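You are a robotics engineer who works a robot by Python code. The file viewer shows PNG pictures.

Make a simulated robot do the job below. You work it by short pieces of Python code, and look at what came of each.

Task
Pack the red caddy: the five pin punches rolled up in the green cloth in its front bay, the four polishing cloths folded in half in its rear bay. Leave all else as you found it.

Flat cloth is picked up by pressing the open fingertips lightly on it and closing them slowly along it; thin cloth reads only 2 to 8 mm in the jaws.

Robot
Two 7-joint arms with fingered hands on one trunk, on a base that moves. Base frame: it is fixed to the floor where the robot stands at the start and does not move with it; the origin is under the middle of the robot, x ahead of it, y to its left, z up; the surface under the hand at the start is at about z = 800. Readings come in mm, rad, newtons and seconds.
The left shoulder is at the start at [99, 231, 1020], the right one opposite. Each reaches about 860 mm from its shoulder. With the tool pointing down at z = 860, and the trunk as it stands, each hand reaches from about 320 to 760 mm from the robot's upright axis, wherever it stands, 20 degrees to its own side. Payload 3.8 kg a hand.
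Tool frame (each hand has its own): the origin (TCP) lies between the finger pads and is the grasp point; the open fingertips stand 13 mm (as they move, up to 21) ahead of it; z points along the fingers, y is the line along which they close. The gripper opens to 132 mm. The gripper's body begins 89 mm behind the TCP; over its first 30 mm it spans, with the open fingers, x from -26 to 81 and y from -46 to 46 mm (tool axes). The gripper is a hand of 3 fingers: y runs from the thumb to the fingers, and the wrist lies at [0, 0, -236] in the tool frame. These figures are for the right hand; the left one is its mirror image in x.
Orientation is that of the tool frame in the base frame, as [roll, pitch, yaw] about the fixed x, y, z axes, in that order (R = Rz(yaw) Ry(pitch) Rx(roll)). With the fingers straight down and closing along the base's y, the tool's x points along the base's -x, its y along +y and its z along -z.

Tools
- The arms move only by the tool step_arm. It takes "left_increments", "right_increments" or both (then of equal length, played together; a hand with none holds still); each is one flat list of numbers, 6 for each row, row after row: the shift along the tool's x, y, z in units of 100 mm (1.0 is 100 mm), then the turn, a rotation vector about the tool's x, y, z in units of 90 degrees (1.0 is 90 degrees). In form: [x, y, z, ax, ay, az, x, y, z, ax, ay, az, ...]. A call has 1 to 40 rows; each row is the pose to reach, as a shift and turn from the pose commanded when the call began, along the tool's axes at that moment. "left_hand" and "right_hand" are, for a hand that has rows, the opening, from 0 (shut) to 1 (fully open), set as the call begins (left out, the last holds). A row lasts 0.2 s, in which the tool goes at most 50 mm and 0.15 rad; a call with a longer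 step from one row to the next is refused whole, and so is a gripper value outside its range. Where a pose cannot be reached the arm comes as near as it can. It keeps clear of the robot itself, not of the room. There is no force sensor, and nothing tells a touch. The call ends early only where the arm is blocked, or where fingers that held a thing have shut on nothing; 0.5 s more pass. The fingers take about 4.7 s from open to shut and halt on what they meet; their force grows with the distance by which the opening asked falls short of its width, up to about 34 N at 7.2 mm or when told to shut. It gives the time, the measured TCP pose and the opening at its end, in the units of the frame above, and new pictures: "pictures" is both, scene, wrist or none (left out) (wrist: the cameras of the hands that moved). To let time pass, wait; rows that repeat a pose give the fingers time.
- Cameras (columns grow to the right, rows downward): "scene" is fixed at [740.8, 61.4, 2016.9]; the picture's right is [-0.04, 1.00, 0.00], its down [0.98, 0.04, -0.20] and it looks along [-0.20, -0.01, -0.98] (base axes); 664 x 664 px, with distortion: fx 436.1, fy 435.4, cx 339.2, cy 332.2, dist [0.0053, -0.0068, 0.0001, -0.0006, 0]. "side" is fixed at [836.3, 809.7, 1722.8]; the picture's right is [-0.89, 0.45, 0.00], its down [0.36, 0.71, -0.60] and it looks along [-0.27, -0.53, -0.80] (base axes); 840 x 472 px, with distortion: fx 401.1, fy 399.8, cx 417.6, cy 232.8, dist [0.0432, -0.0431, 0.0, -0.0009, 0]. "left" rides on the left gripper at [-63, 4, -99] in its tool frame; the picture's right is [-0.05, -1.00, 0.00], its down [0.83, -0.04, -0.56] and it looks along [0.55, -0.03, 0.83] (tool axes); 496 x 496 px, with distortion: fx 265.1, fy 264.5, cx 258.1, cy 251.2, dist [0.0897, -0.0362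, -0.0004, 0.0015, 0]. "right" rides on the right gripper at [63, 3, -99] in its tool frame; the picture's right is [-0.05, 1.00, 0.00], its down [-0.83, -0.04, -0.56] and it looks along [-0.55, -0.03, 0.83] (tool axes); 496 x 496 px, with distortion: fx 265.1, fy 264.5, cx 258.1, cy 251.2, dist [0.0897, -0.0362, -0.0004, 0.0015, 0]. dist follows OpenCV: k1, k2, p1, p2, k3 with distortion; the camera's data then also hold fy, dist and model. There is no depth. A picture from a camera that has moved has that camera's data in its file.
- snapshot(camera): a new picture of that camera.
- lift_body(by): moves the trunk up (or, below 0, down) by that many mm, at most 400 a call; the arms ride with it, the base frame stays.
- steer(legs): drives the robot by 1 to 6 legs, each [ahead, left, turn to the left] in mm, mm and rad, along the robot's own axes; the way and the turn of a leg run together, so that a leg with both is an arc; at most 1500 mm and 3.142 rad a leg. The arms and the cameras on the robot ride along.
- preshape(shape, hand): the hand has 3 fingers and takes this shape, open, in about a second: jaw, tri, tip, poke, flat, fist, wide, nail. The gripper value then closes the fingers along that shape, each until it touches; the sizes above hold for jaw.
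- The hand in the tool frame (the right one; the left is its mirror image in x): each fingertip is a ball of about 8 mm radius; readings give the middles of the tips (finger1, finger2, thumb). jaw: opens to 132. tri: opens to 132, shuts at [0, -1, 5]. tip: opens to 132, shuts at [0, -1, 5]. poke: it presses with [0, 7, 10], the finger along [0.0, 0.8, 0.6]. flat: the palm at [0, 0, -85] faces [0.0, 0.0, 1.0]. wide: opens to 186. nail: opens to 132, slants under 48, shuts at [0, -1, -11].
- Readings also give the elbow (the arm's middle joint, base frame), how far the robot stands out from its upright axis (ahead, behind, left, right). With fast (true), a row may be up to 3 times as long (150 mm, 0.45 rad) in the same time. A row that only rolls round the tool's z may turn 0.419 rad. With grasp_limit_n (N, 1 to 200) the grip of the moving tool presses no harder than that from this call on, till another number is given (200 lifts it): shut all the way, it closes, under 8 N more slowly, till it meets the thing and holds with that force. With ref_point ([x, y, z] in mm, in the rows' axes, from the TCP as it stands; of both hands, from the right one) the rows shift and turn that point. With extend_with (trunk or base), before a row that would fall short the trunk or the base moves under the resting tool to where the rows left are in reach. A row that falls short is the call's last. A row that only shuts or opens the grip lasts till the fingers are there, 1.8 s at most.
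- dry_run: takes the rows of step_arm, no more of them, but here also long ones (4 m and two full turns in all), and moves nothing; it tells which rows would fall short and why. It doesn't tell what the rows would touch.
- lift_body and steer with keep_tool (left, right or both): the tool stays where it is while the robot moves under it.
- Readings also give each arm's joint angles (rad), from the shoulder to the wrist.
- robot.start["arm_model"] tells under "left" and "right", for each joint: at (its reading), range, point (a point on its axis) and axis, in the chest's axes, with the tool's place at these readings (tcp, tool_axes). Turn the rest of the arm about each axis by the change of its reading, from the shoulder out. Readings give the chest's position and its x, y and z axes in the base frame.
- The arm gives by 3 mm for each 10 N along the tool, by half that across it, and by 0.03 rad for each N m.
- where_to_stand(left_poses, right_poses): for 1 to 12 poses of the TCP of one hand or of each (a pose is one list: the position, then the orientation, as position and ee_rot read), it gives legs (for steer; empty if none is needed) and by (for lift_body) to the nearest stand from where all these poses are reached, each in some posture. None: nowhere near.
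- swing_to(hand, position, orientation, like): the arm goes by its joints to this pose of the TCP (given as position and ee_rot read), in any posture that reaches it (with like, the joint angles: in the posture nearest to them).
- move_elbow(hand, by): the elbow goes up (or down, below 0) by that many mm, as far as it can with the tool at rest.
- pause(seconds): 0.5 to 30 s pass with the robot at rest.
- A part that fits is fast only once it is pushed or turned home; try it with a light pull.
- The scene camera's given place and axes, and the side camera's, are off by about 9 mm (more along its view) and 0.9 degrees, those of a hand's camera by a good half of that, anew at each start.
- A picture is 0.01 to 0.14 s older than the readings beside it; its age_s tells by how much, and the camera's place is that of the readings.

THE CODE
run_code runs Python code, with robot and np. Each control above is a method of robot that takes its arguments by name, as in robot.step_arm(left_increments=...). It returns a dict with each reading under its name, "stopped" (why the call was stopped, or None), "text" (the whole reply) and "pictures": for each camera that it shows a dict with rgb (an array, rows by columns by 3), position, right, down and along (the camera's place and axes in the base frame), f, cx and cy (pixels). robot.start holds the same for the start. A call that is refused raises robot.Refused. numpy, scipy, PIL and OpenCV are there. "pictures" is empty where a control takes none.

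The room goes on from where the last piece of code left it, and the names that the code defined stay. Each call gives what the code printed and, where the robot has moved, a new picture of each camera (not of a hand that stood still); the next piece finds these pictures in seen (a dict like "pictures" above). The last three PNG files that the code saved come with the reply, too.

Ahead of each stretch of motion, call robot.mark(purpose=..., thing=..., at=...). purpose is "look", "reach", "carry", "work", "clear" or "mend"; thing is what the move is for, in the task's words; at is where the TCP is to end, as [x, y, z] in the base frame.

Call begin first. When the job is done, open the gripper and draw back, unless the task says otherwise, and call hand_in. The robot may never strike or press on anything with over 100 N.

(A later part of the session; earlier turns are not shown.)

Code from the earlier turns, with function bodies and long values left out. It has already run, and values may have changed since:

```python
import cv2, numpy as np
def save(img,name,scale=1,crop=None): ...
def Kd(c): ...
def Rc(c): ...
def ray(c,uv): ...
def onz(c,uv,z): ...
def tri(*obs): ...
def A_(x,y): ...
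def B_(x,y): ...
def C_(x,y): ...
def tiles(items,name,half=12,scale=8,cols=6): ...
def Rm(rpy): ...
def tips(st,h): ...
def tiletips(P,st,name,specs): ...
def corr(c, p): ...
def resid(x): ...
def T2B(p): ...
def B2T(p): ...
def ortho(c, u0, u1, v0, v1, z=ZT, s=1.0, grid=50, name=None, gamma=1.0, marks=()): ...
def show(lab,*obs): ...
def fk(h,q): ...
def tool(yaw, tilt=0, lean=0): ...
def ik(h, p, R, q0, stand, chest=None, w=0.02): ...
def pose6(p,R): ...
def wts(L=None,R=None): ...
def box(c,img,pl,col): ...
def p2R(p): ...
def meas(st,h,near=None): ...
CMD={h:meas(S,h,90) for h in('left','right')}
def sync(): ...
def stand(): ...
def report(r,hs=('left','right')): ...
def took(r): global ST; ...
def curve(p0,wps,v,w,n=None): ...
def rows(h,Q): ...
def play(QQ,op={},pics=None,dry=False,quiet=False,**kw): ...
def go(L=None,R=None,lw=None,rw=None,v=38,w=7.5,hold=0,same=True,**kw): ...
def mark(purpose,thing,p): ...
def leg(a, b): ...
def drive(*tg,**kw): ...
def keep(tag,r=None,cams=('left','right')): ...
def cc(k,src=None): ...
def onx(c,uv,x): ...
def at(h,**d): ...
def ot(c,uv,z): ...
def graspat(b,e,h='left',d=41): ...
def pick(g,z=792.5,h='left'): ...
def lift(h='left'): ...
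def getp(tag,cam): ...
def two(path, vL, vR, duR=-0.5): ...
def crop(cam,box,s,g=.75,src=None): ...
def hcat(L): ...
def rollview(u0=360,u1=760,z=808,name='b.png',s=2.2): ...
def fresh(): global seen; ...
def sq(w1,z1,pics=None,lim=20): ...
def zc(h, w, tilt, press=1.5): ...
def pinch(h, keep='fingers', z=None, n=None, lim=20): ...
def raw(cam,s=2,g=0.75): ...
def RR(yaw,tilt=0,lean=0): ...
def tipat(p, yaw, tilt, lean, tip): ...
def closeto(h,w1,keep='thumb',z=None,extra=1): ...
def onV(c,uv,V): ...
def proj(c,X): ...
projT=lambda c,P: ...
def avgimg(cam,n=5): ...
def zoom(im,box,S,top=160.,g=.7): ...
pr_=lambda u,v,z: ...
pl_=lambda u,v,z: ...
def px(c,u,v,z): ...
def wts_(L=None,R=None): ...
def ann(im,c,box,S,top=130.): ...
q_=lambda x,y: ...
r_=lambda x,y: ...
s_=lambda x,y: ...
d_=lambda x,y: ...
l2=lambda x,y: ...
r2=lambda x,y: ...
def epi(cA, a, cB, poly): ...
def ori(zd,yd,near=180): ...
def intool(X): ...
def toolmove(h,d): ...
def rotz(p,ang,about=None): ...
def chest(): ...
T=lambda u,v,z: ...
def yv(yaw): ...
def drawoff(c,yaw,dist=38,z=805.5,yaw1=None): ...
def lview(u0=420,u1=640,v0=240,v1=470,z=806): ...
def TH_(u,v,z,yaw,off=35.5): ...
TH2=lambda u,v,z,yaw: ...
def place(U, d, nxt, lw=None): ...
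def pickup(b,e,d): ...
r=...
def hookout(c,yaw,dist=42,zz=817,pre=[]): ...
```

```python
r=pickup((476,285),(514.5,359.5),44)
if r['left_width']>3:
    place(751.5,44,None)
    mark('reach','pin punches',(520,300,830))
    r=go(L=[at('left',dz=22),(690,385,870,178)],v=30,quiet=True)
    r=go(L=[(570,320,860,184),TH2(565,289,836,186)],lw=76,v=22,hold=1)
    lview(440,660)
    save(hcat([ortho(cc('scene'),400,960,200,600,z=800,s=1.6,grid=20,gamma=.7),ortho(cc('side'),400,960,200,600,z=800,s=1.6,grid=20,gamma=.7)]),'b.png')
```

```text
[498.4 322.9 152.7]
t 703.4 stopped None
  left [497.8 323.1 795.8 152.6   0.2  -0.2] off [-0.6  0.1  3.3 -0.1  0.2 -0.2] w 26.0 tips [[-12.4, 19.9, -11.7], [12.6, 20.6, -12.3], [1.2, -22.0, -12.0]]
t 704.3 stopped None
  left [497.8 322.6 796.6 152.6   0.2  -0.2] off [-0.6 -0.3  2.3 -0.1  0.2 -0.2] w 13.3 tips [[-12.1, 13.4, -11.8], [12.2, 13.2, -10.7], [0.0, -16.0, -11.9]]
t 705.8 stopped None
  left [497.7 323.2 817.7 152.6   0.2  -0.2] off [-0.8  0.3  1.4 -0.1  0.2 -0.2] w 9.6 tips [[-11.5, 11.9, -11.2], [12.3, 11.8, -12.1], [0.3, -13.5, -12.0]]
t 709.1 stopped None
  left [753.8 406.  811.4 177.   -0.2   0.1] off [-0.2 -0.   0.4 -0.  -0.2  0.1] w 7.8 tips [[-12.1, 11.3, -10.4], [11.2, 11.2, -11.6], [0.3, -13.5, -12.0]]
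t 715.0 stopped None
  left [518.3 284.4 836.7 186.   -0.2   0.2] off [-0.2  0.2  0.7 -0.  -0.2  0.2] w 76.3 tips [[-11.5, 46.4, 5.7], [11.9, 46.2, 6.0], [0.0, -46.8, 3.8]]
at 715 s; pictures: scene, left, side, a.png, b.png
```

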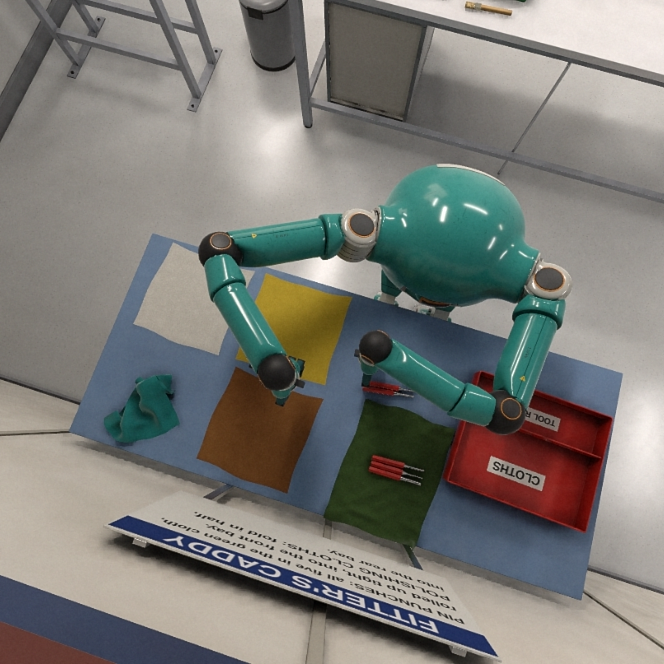

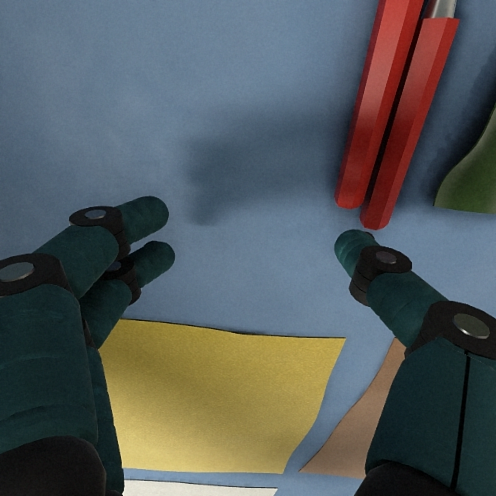

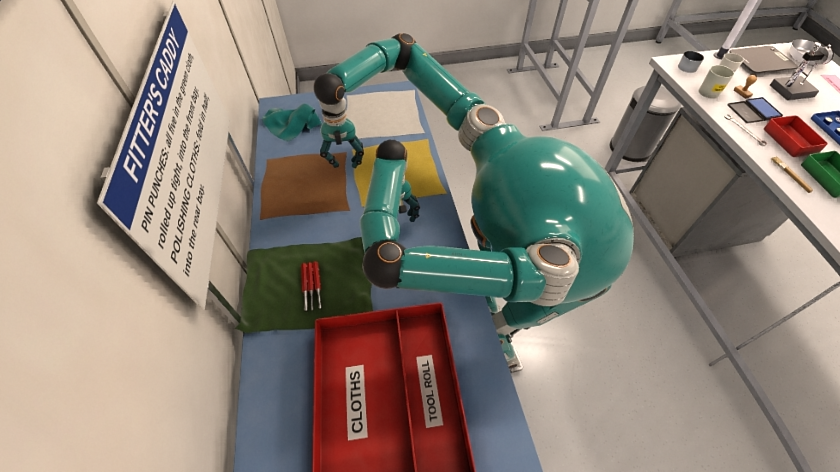

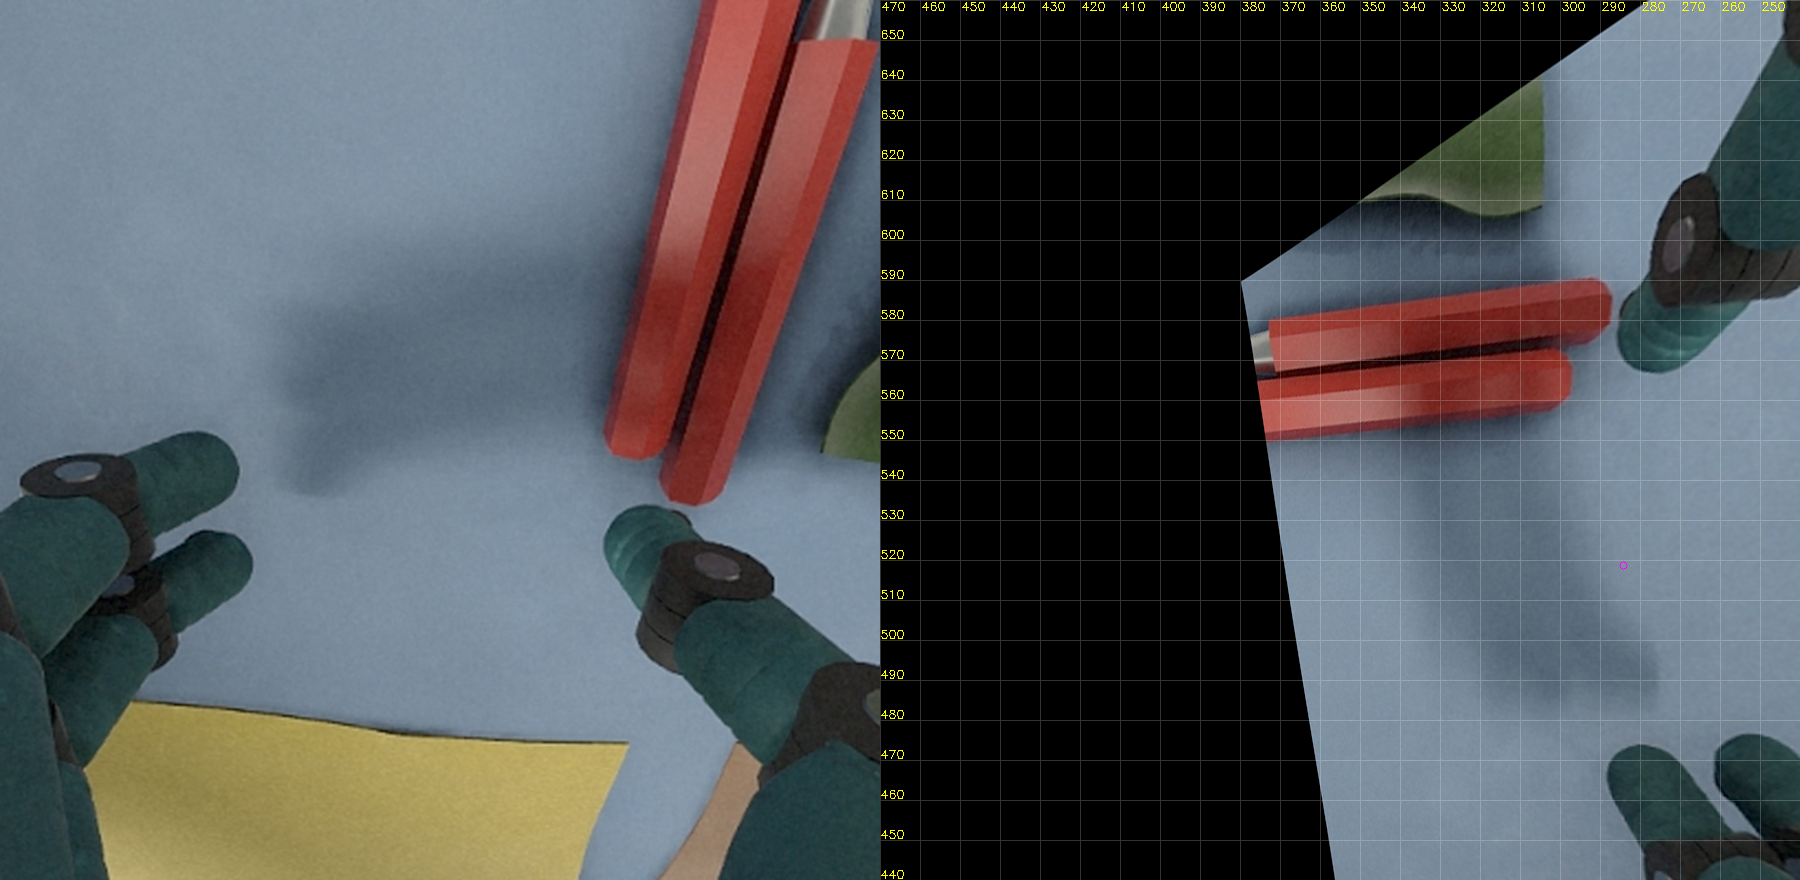

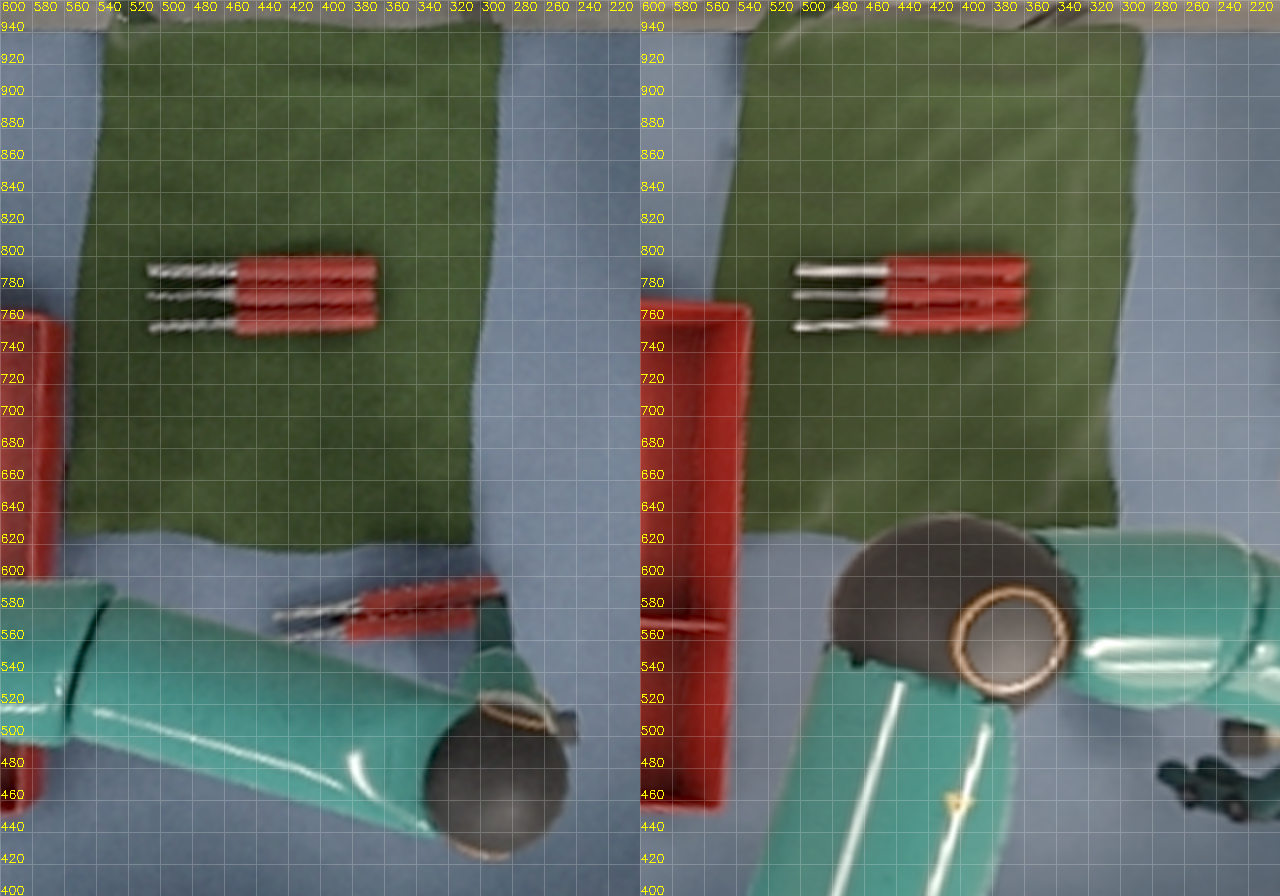

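```python
r=go(L=[TH2(565,291.5,816,186),TH2(569,292,814.5,186),TH2(584,293.5,814.5,186)],v=8,quiet=True)
hookout((570,347),184,dist=44,pre=[TH2(580,298,827,186)]); lview(440,660)
```

```text
t 722.5 stopped None
  left [515.3 343.5 832.6 184.   -0.    0.1] off [-0.8  0.3  0.6  0.  -0.   0.1] w 25.1 tips [[-12.2, 20.8, -10.9], [12.3, 20.6, -11.0], [-0.5, -22.0, -11.7]]
at 723 s; pictures: scene, left, side, a.png
```

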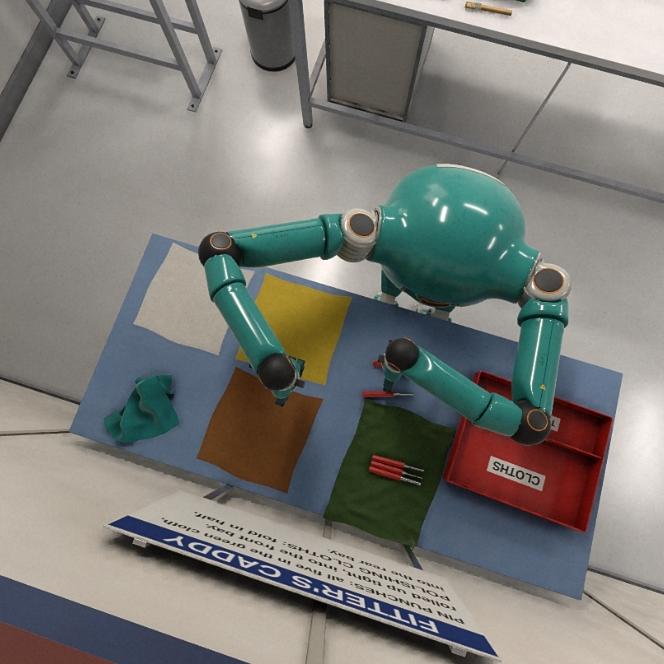

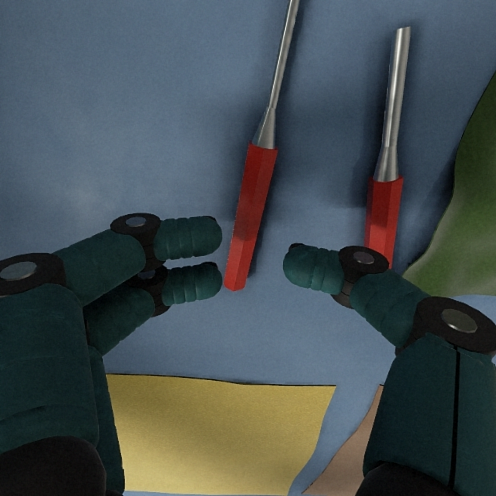

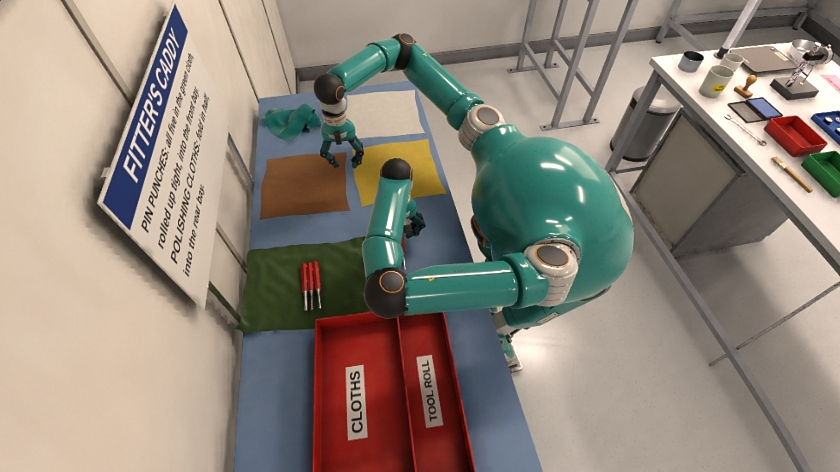

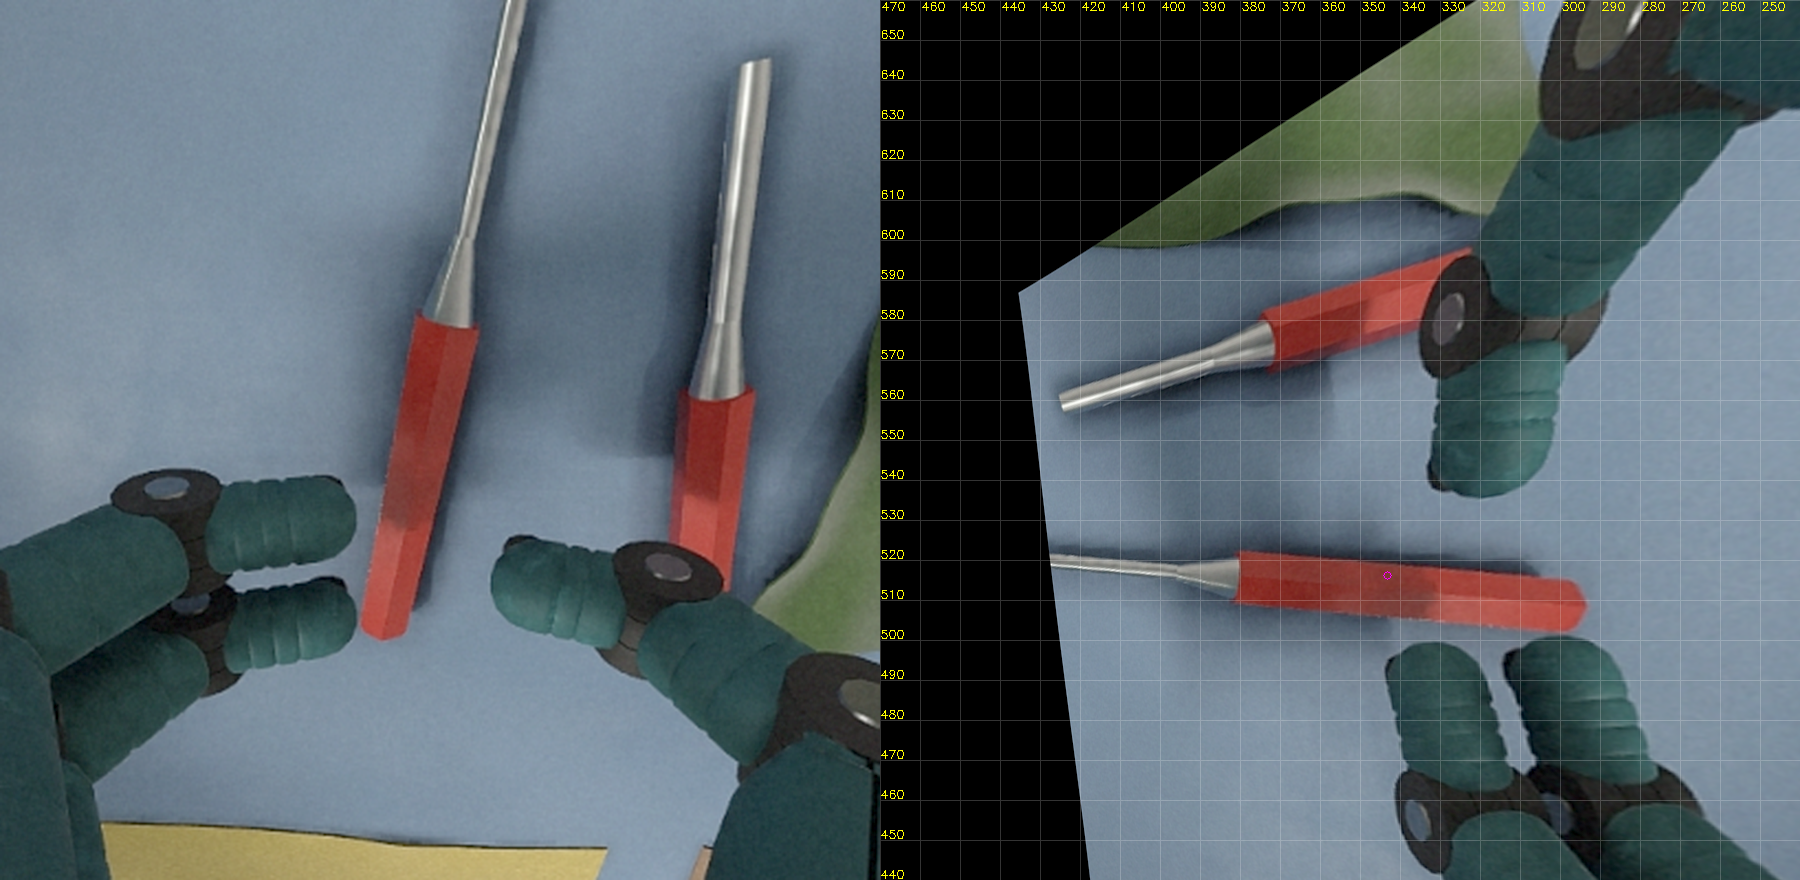

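```python
r=pickup((508.5,296.5),(515.8,380.5),43)
if r['left_width']>3:
    place(737.5,43,None)
    g=graspat(np.array((598.7,292.)),np.array((575,372.5)),'left',46); print(g)
    mark('reach','pin punches',(g[0],g[1],795))
    r=go(L=[at('left',dz=22),(660,375,858,185),(g[0],g[1],826,g[2])],v=26)
    lview(480,700)
    save(hcat([ortho(cc('scene'),400,960,200,600,z=800,s=1.6,grid=20,gamma=.7),ortho(cc('side'),400,960,200,600,z=800,s=1.6,grid=20,gamma=.7)]),'b.png')
```

```text
[514.7 339.1 175. ]
t 724.1 stopped None
  left [514.3 339.2 795.8 175.1  -0.1  -0. ] off [-0.4  0.1  3.3  0.1 -0.1 -0. ] w 26.0 tips [[-12.2, 20.8, -10.9], [12.5, 21.1, -12.0], [-0.5, -22.0, -11.7]]
t 725.0 stopped None
  left [513.6 338.8 796.5 175.2   0.1   0. ] off [-1.1 -0.3  2.2  0.2  0.1  0. ] w 13.0 tips [[-11.9, 12.9, -11.0], [11.7, 13.0, -11.0], [-0.1, -16.2, -11.7]]
t 726.5 stopped None
  left [514.5 339.5 817.3 175.2  -0.   -0. ] off [-0.2  0.3  1.   0.2 -0.  -0. ] w 8.7 tips [[-11.3, 12.0, -10.6], [12.0, 12.8, -11.0], [0.0, -13.9, -12.1]]
t 729.6 stopped None
  left [739.9 404.6 811.5 176.7  -0.3  -0.1] off [-0.1 -0.4  0.5 -0.3 -0.3 -0.1] w 7.8 tips [[-12.2, 11.2, -11.2], [11.9, 10.4, -11.0], [0.0, -13.9, -12.1]]
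(np.float64(588.1067023784691), np.float64(336.8333809287418), np.float64(196.4049527827587))
t 733.5 stopped None
  left [587.3 336.6 826.6 196.3   0.2  -0.2] off [-0.8 -0.2  0.6 -0.1  0.2 -0.2] w 22.3 tips [[-11.8, 19.6, -11.8], [12.7, 20.4, -11.2], [0.2, -21.3, -11.9]]
at 734 s; pictures: scene, left, side, a.png, b.png
```

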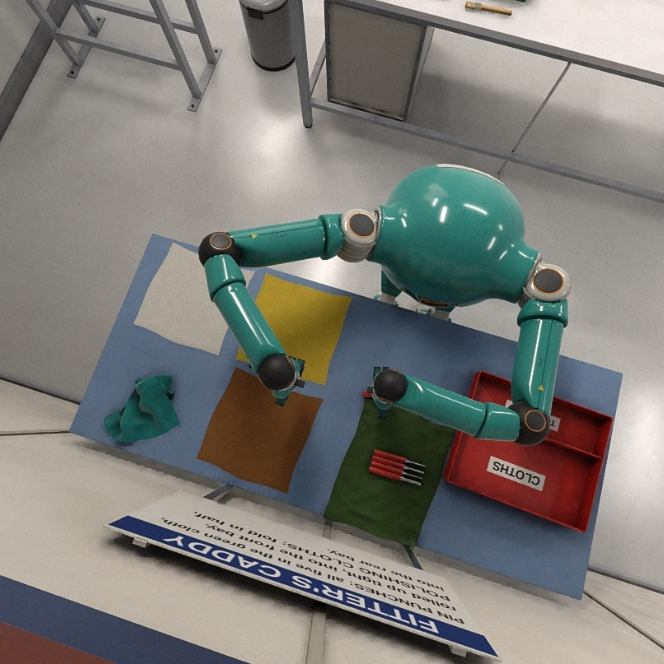

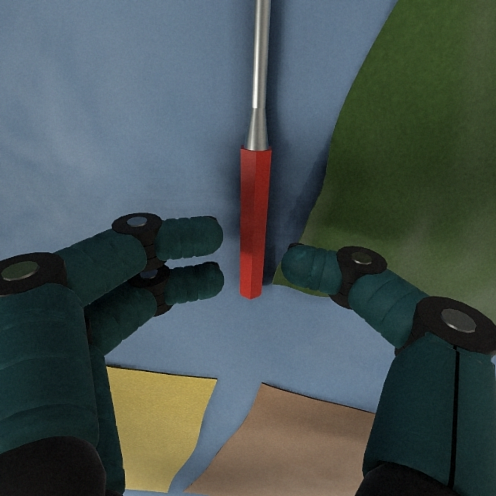

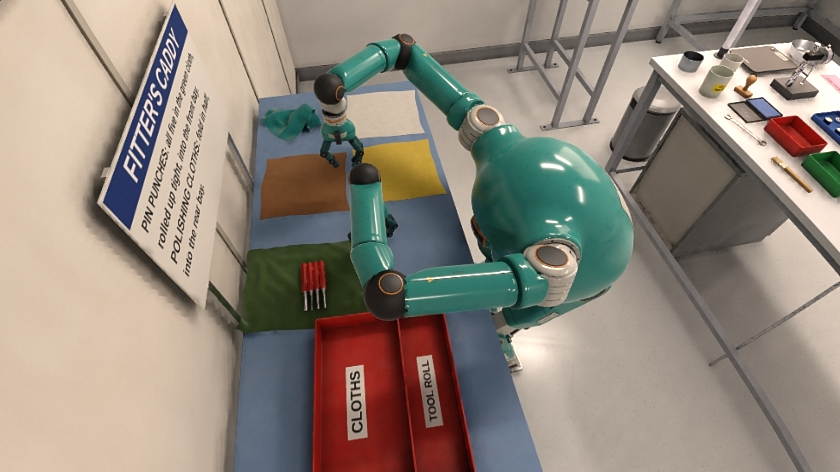

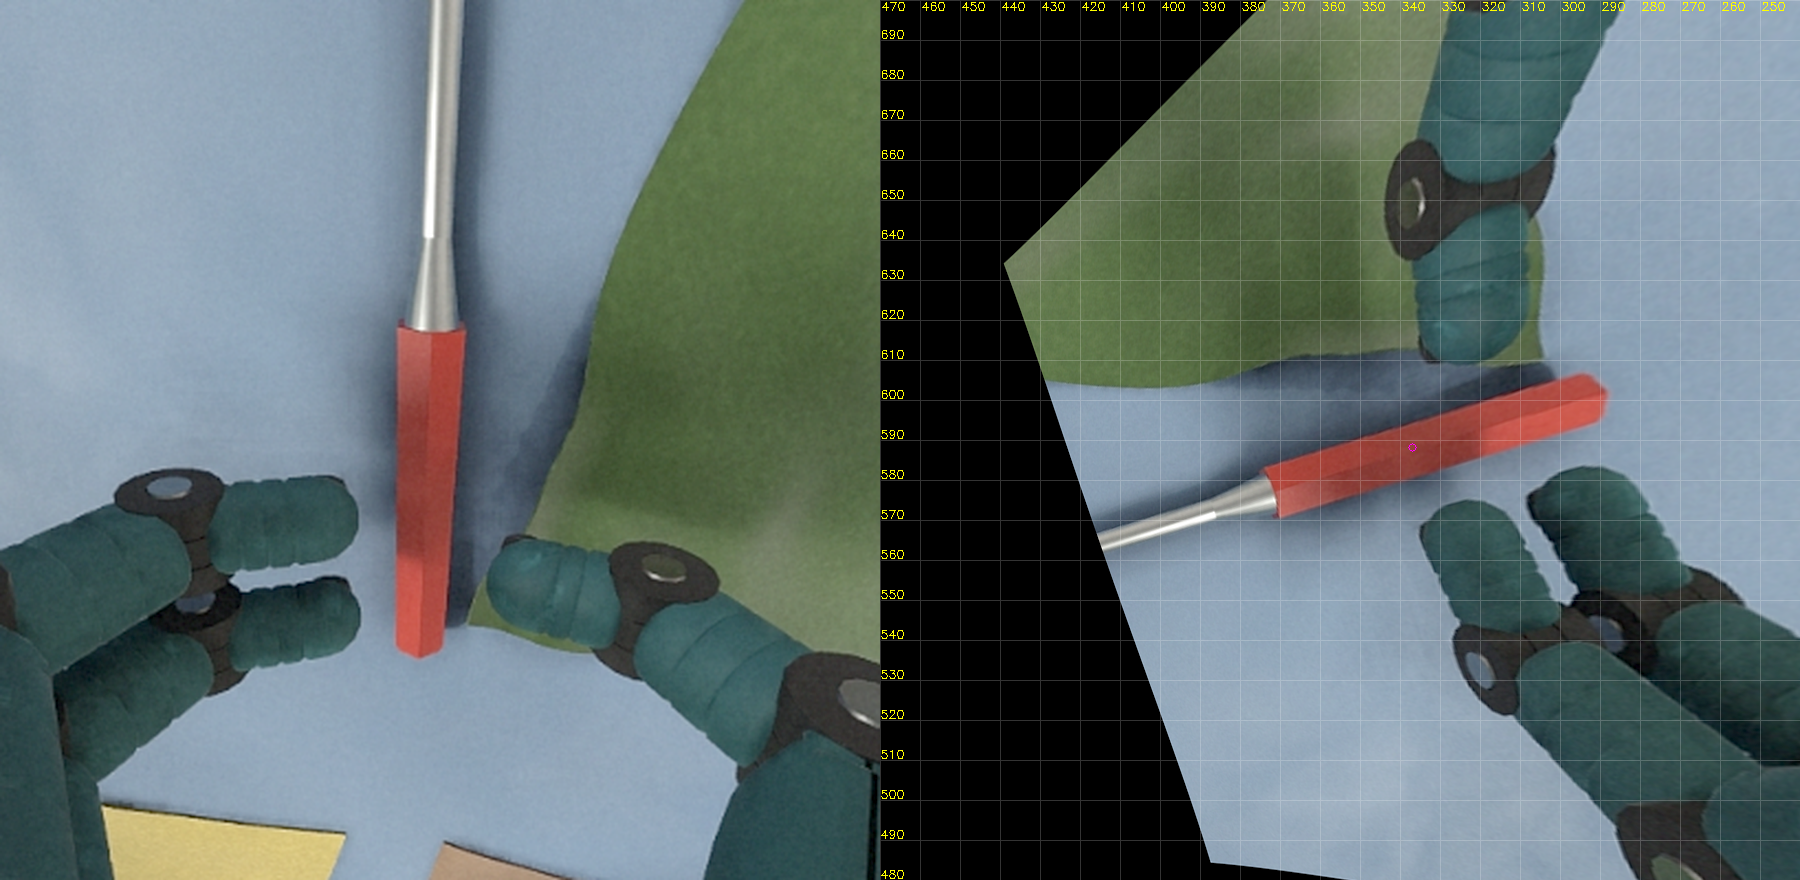

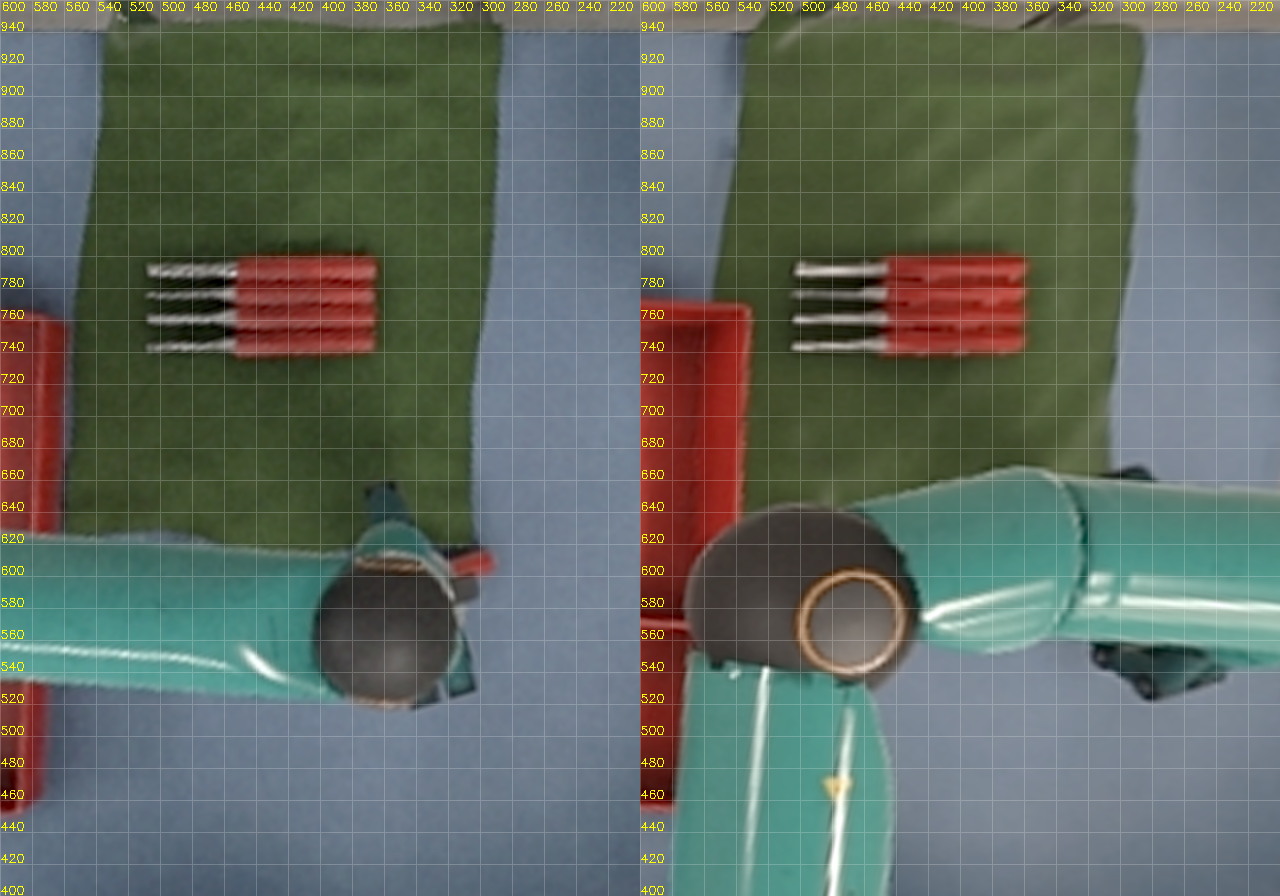

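```python
pick((588.3,336.9,196.4))
r=play({'left':np.array([at('left',dz=z) for z in [1,3,7,14,22]])})
if r['left_width']>3:
    place(722.5,46,None)
    mark('clear','pin punches',(680,470,900))
    r=go(L=[at('left',dz=22),(680,470,900,178)],v=26)
    fresh()
    save(hcat([ortho(cc('scene'),560,960,260,600,z=802,s=2.2,grid=20,gamma=.7),ortho(cc('side'),560,960,260,600,z=802,s=2.2,grid=20,gamma=.7)]),'b.png')
    save(hcat([ortho(cc('left'),560,860,260,600,z=802,s=2.6,grid=20,gamma=.7),ortho(cc('right'),560,860,260,600,z=802,s=2.6,grid=20,gamma=.7)]),'a.png')
```

```text
t 735.0 stopped None
  left [587.3 336.8 795.9 196.3   0.1  -0.2] off [-1.  -0.1  3.4 -0.1  0.1 -0.2] w 22.9 tips [[-11.8, 19.6, -11.8], [12.0, 18.9, -11.0], [0.2, -21.3, -11.9]]
t 735.9 stopped None
  left [587.6 336.5 796.4 196.3   0.3  -0.3] off [-0.7 -0.4  2.  -0.1  0.3 -0.3] w 12.1 tips [[-11.7, 13.3, -11.1], [11.8, 14.4, -11.1], [-0.1, -14.5, -12.2]]
t 737.4 stopped None
  left [587.9 337.1 817.2 196.3   0.3  -0.2] off [-0.4  0.2  0.8 -0.1  0.3 -0.2] w 9.0 tips [[-12.0, 12.1, -11.4], [11.9, 11.3, -11.6], [0.0, -13.3, -11.8]]
t 740.0 stopped None
  left [725.4 408.4 811.  176.7   0.   -0.2] off [ 0.3  0.4  0.  -0.3  0.  -0.2] w 8.4 tips [[-12.0, 12.1, -11.4], [11.9, 11.3, -11.6], [0.0, -13.3, -11.8]]
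t 743.2 stopped None
  left [680.  470.4 901.  178.2   0.    0. ] off [0.  0.4 1.  0.2 0.  0. ] w 23.2 tips [[-12.2, 19.5, -10.4], [11.6, 20.2, -11.0], [-0.4, -20.7, -12.1]]
at 743 s; pictures: scene, left, side, b.png, a.png
```

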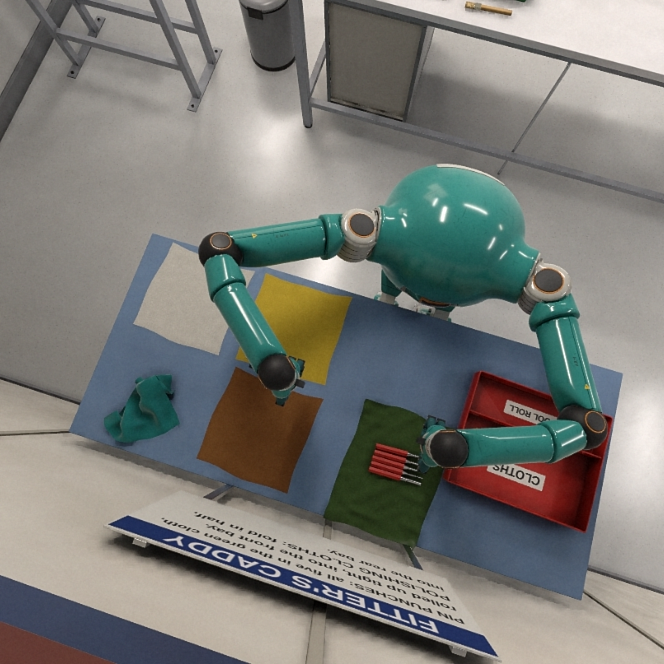

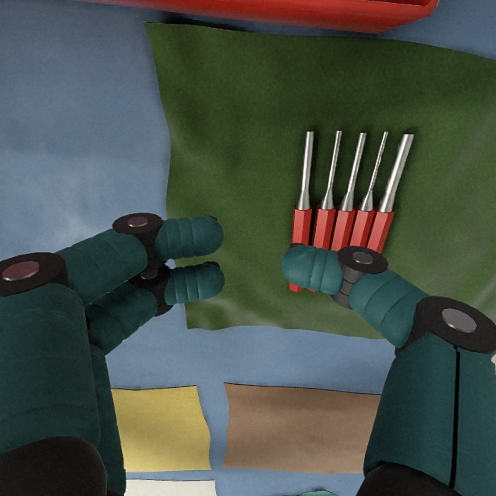

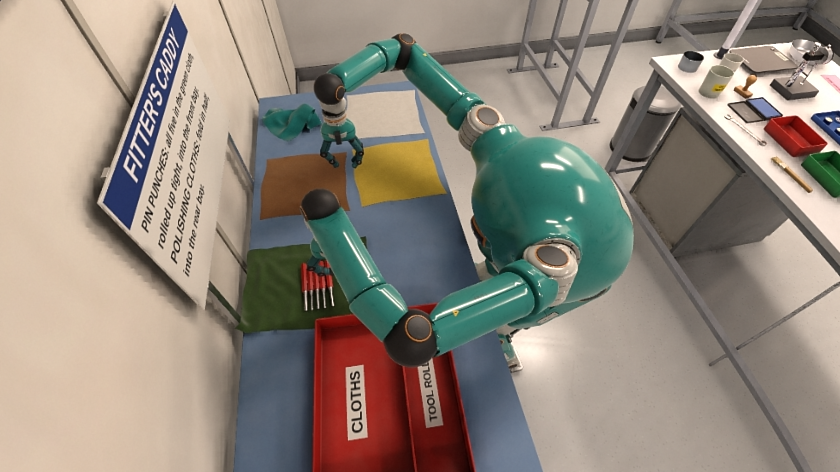

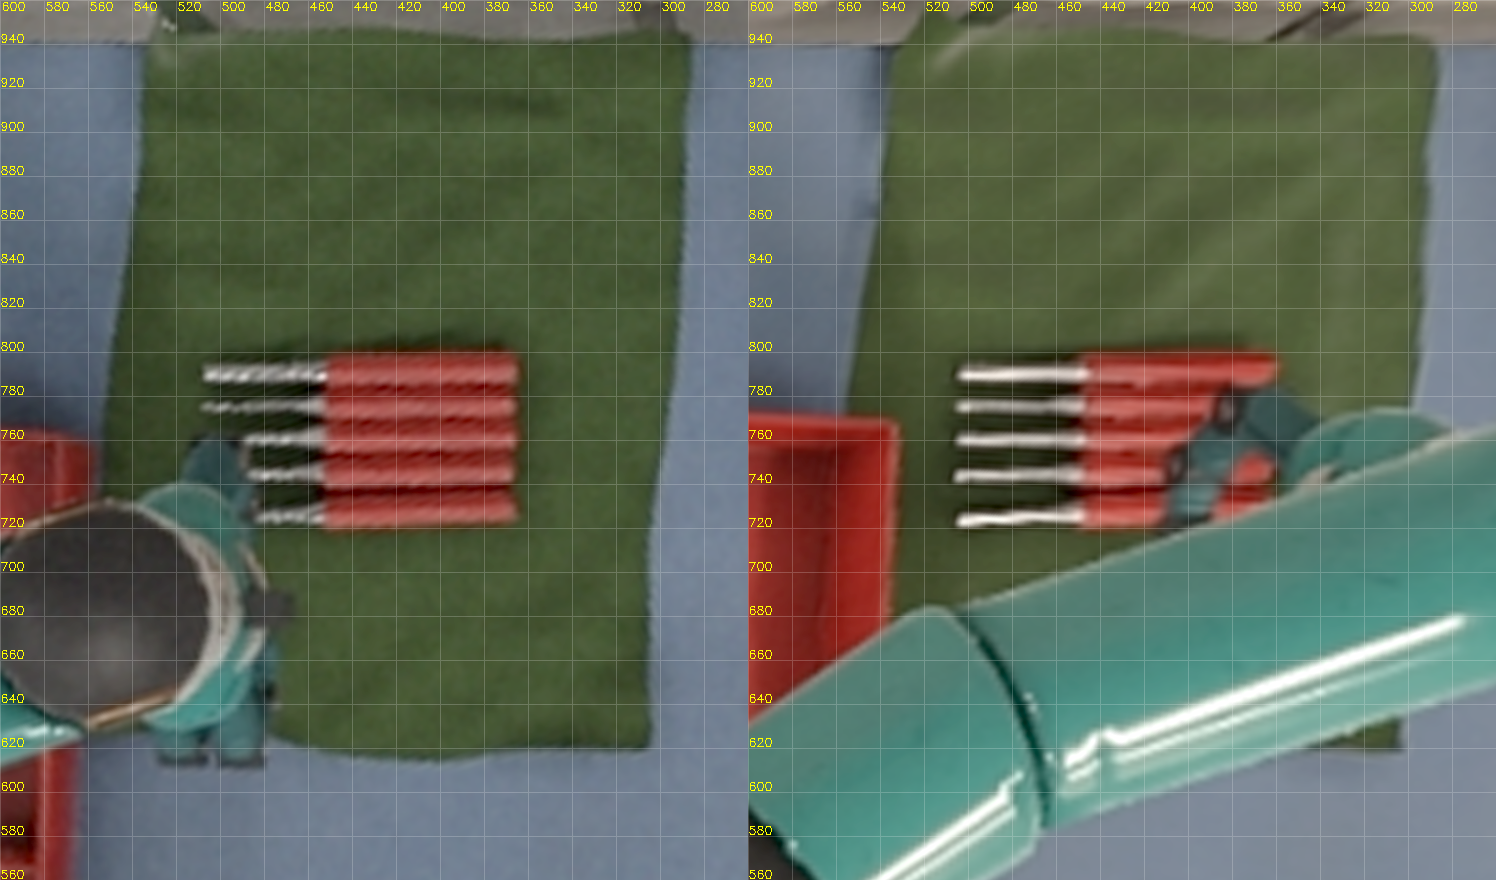

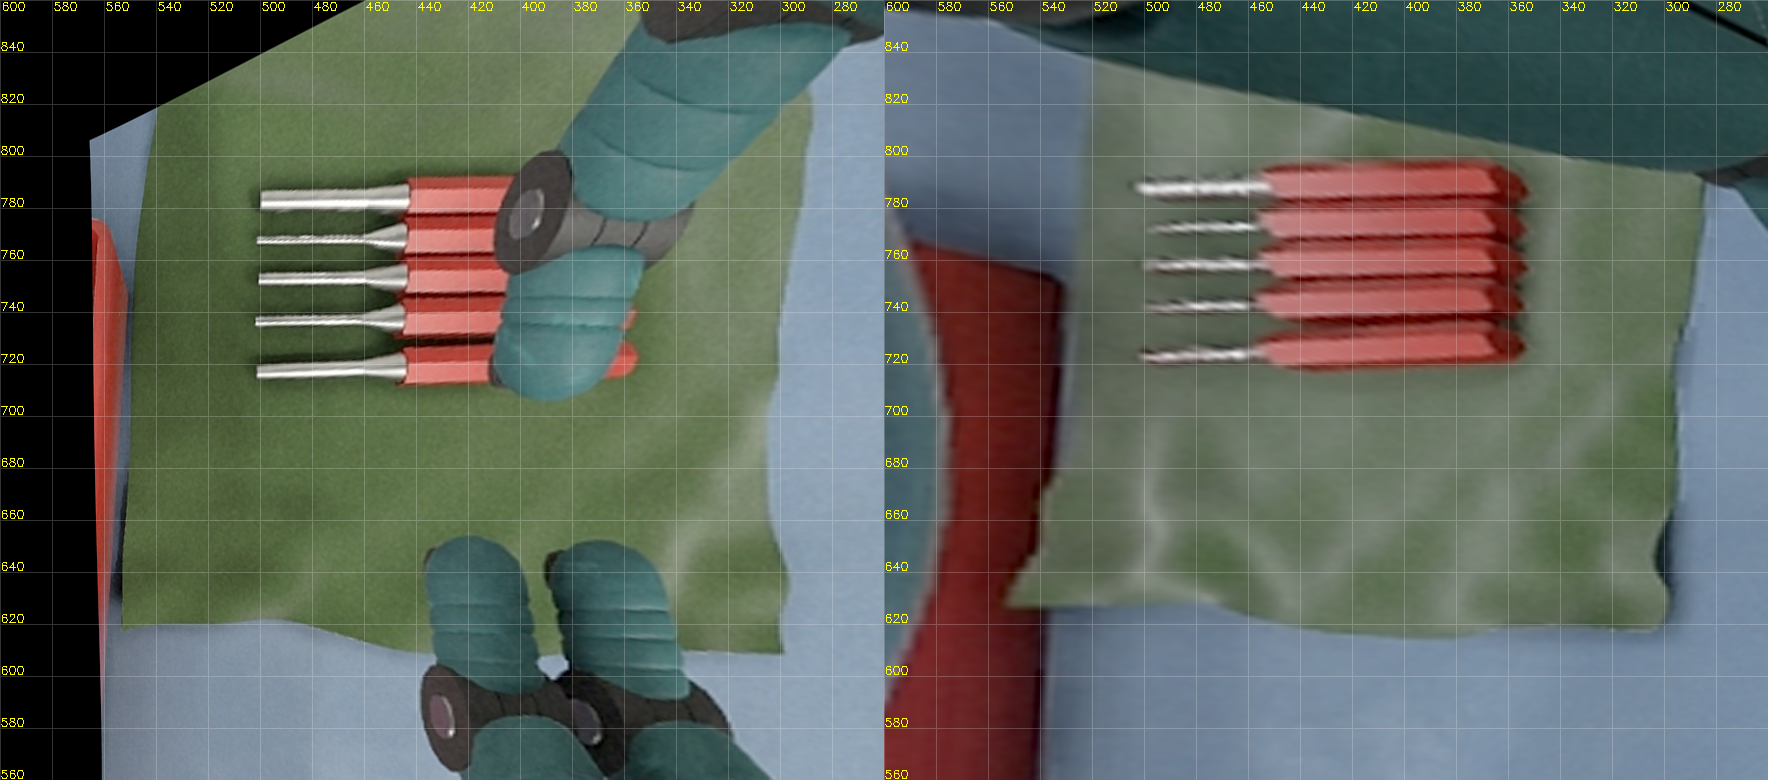

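```python
mark('reach','green cloth',(653,515,811))
r=robot.preshape(shape='jaw',hand='left'); took(r)
r=go(L=[(660,505,885,178,0,0),(653,515,840,178,0,0)],R=[(645,260,900,178,0,0),(651,345,842,179,0,0)],lw=35,rw=35,v=16,hold=1)
fresh()
save(hcat([ortho(cc('left'),560,760,420,600,z=801,s=4,grid=10,gamma=.7,marks=[CMD['left'][:2]]),ortho(cc('right'),560,760,270,450,z=801,s=4,grid=10,gamma=.7,marks=[CMD['right'][:2]])]),'a.png')
go(L=[(470,495,822,178)],R=[(468,325,824,179)],dry=True)
```

```text
t 748.0 stopped None
  left [653.2 515.1 840.9 178.2   0.1   0. ] off [0.2 0.1 0.9 0.2 0.1 0. ] w 36.3 tips [[-12.1, 25.0, 4.0], [11.7, 25.7, 4.5], [-0.7, -27.2, 4.1]]
  right [651.4 344.9 841.7 179.   -0.1  -0.1] off [ 0.4 -0.1 -0.3 -0.  -0.1 -0.1] w 34.1 tips [[12.7, 25.3, 5.8], [-12.1, 25.4, 4.7], [0.1, -25.6, 4.3]]
7 rows: every row is in reach
left fingertips at the last pose, as now bent (base frame): [[565.0, 369.0, 818.0], [558.0, 346.0, 818.0], [611.0, 342.0, 819.0]]
right fingertips at the last pose, as now bent (base frame): [[511.0, 182.0, 818.0], [518.0, 205.0, 819.0], [563.0, 179.0, 820.0]]
at 748 s; pictures: scene, right, left, side, a.png
```

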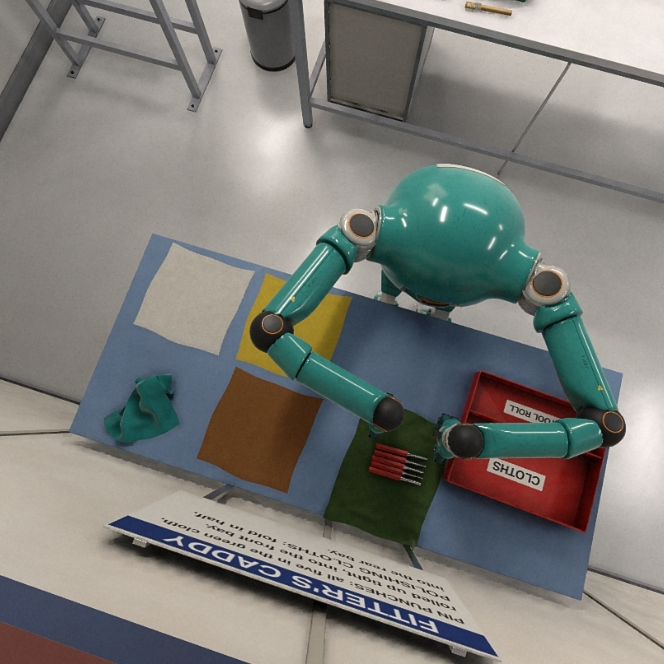

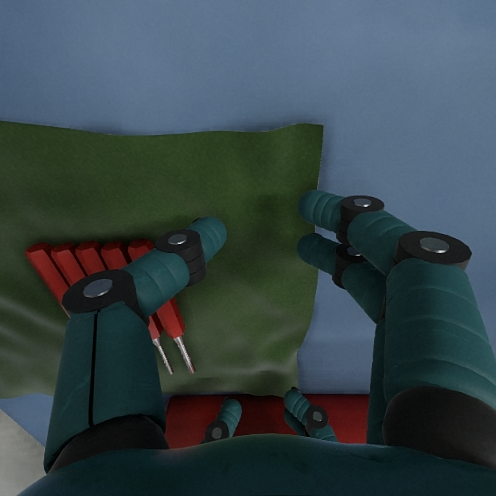

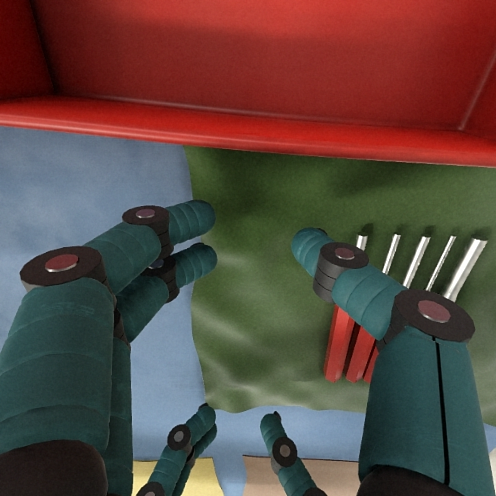

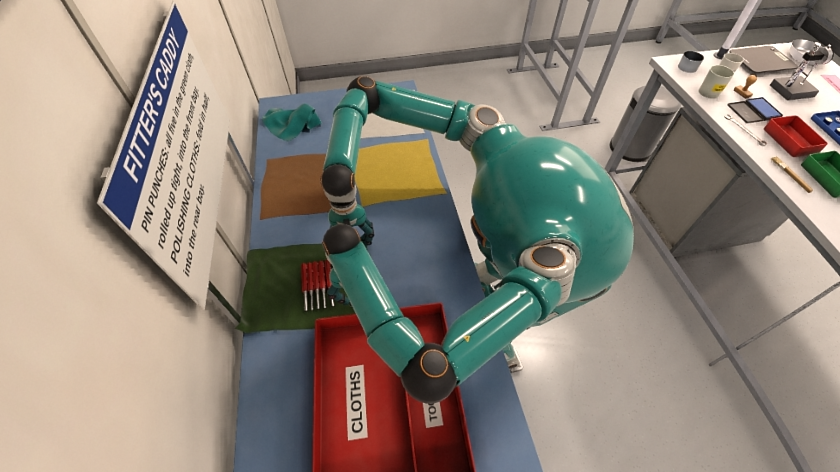

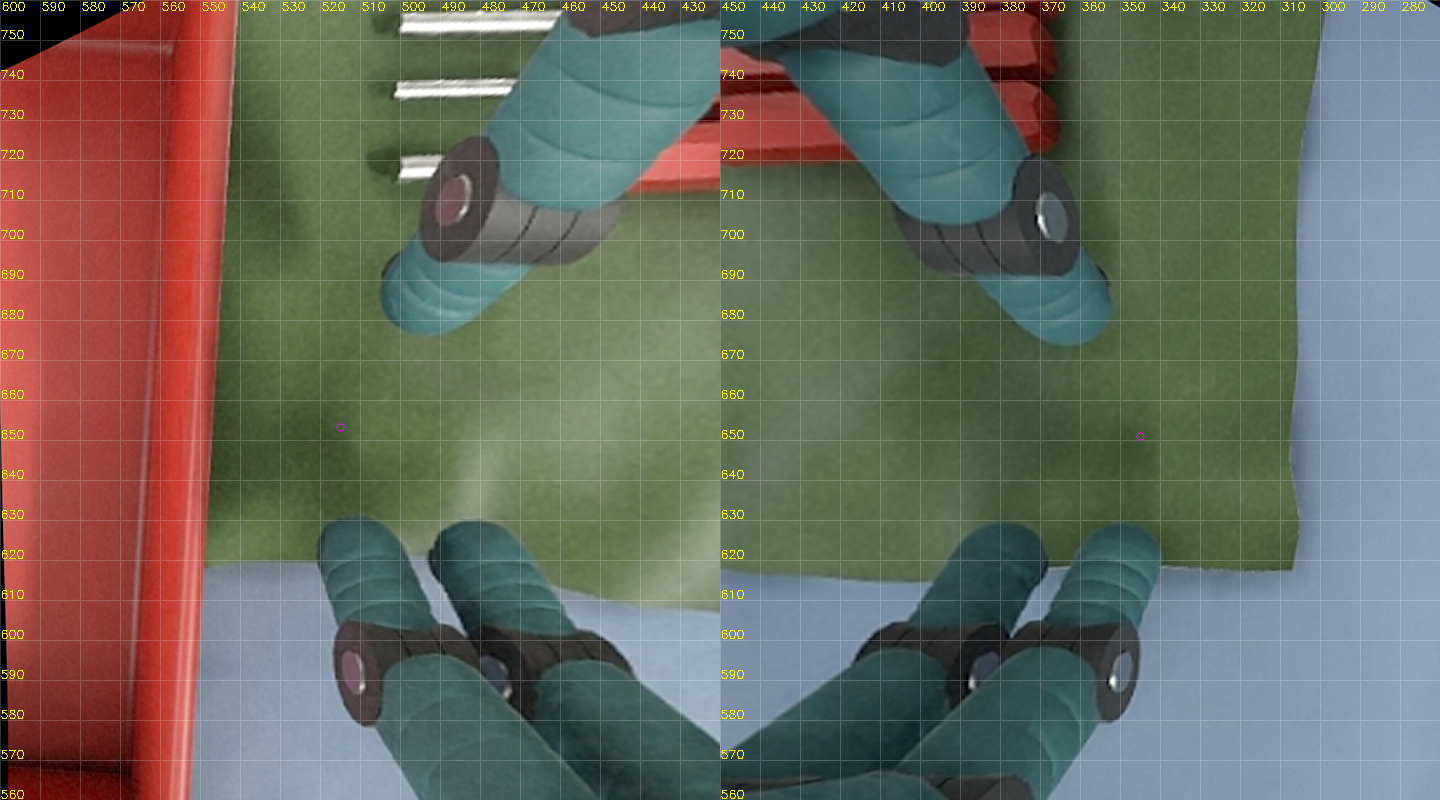

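```python
r=go(L=[at('left',z=811.2)],R=[at('right',z=812.9)],v=12)
r=play({h:pinch(h,'thumb',n=7) for h in CMD},{'left':0,'right':0},grasp_limit_n=20)
r=go(L=[at('left',z=826,du=-6)],R=[at('right',z=828,du=-6)],v=8)
fresh()
save(hcat([crop('left',(60,60,460,460),2.2,g=.7),crop('right',(60,60,460,460),2.2,g=.7)]),'a.png')
```

```text
t 749.3 stopped None
  left [652.5 514.8 813.5 178.2   0.   -0.1] off [-0.5 -0.2  2.3  0.2  0.  -0.1] w 36.3 tips [[-12.1, 25.0, 4.0], [11.7, 25.7, 4.5], [-0.7, -27.2, 4.1]]
  right [651.1 344.6 814.9 179.   -0.1  -0.1] off [ 0.1 -0.4  2.   0.  -0.1 -0.1] w 34.1 tips [[12.4, 24.9, 4.9], [-12.1, 25.4, 4.7], [0.1, -25.6, 4.3]]
t 751.4 stopped None
  left [670.9 513.9 814.4 178.2  -0.1  -0.1] off [-0.2 -0.4  3.2  0.2 -0.1 -0.1] w 0.0 tips [[-12.1, 7.8, 6.1], [12.0, 7.8, 5.7], [0.0, -8.6, 4.8]]
  right [667.6 345.2 815.8 179.   -0.1  -0. ] off [-0.4  0.5  2.9  0.  -0.1 -0. ] w 0.0 tips [[11.8, 7.7, 5.8], [-12.1, 9.1, 5.6], [-0.1, -9.8, 4.7]]
t 752.8 stopped None
  left [664.9 514.1 826.3 178.2   0.   -0.1] off [-0.3 -0.3  0.3  0.2  0.  -0.1] w 0.0 tips [[-12.5, 6.8, 5.1], [11.8, 3.8, 4.8], [-0.4, -9.7, 4.0]]
  right [662.5 344.6 827.7 179.   -0.1  -0.1] off [ 0.5 -0.1 -0.3  0.  -0.1 -0.1] w 0.0 tips [[12.3, 3.9, 4.3], [-11.6, 6.2, 5.6], [0.1, -7.2, 3.1]]
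at 754 s; pictures: scene, right, left, side, a.png
```

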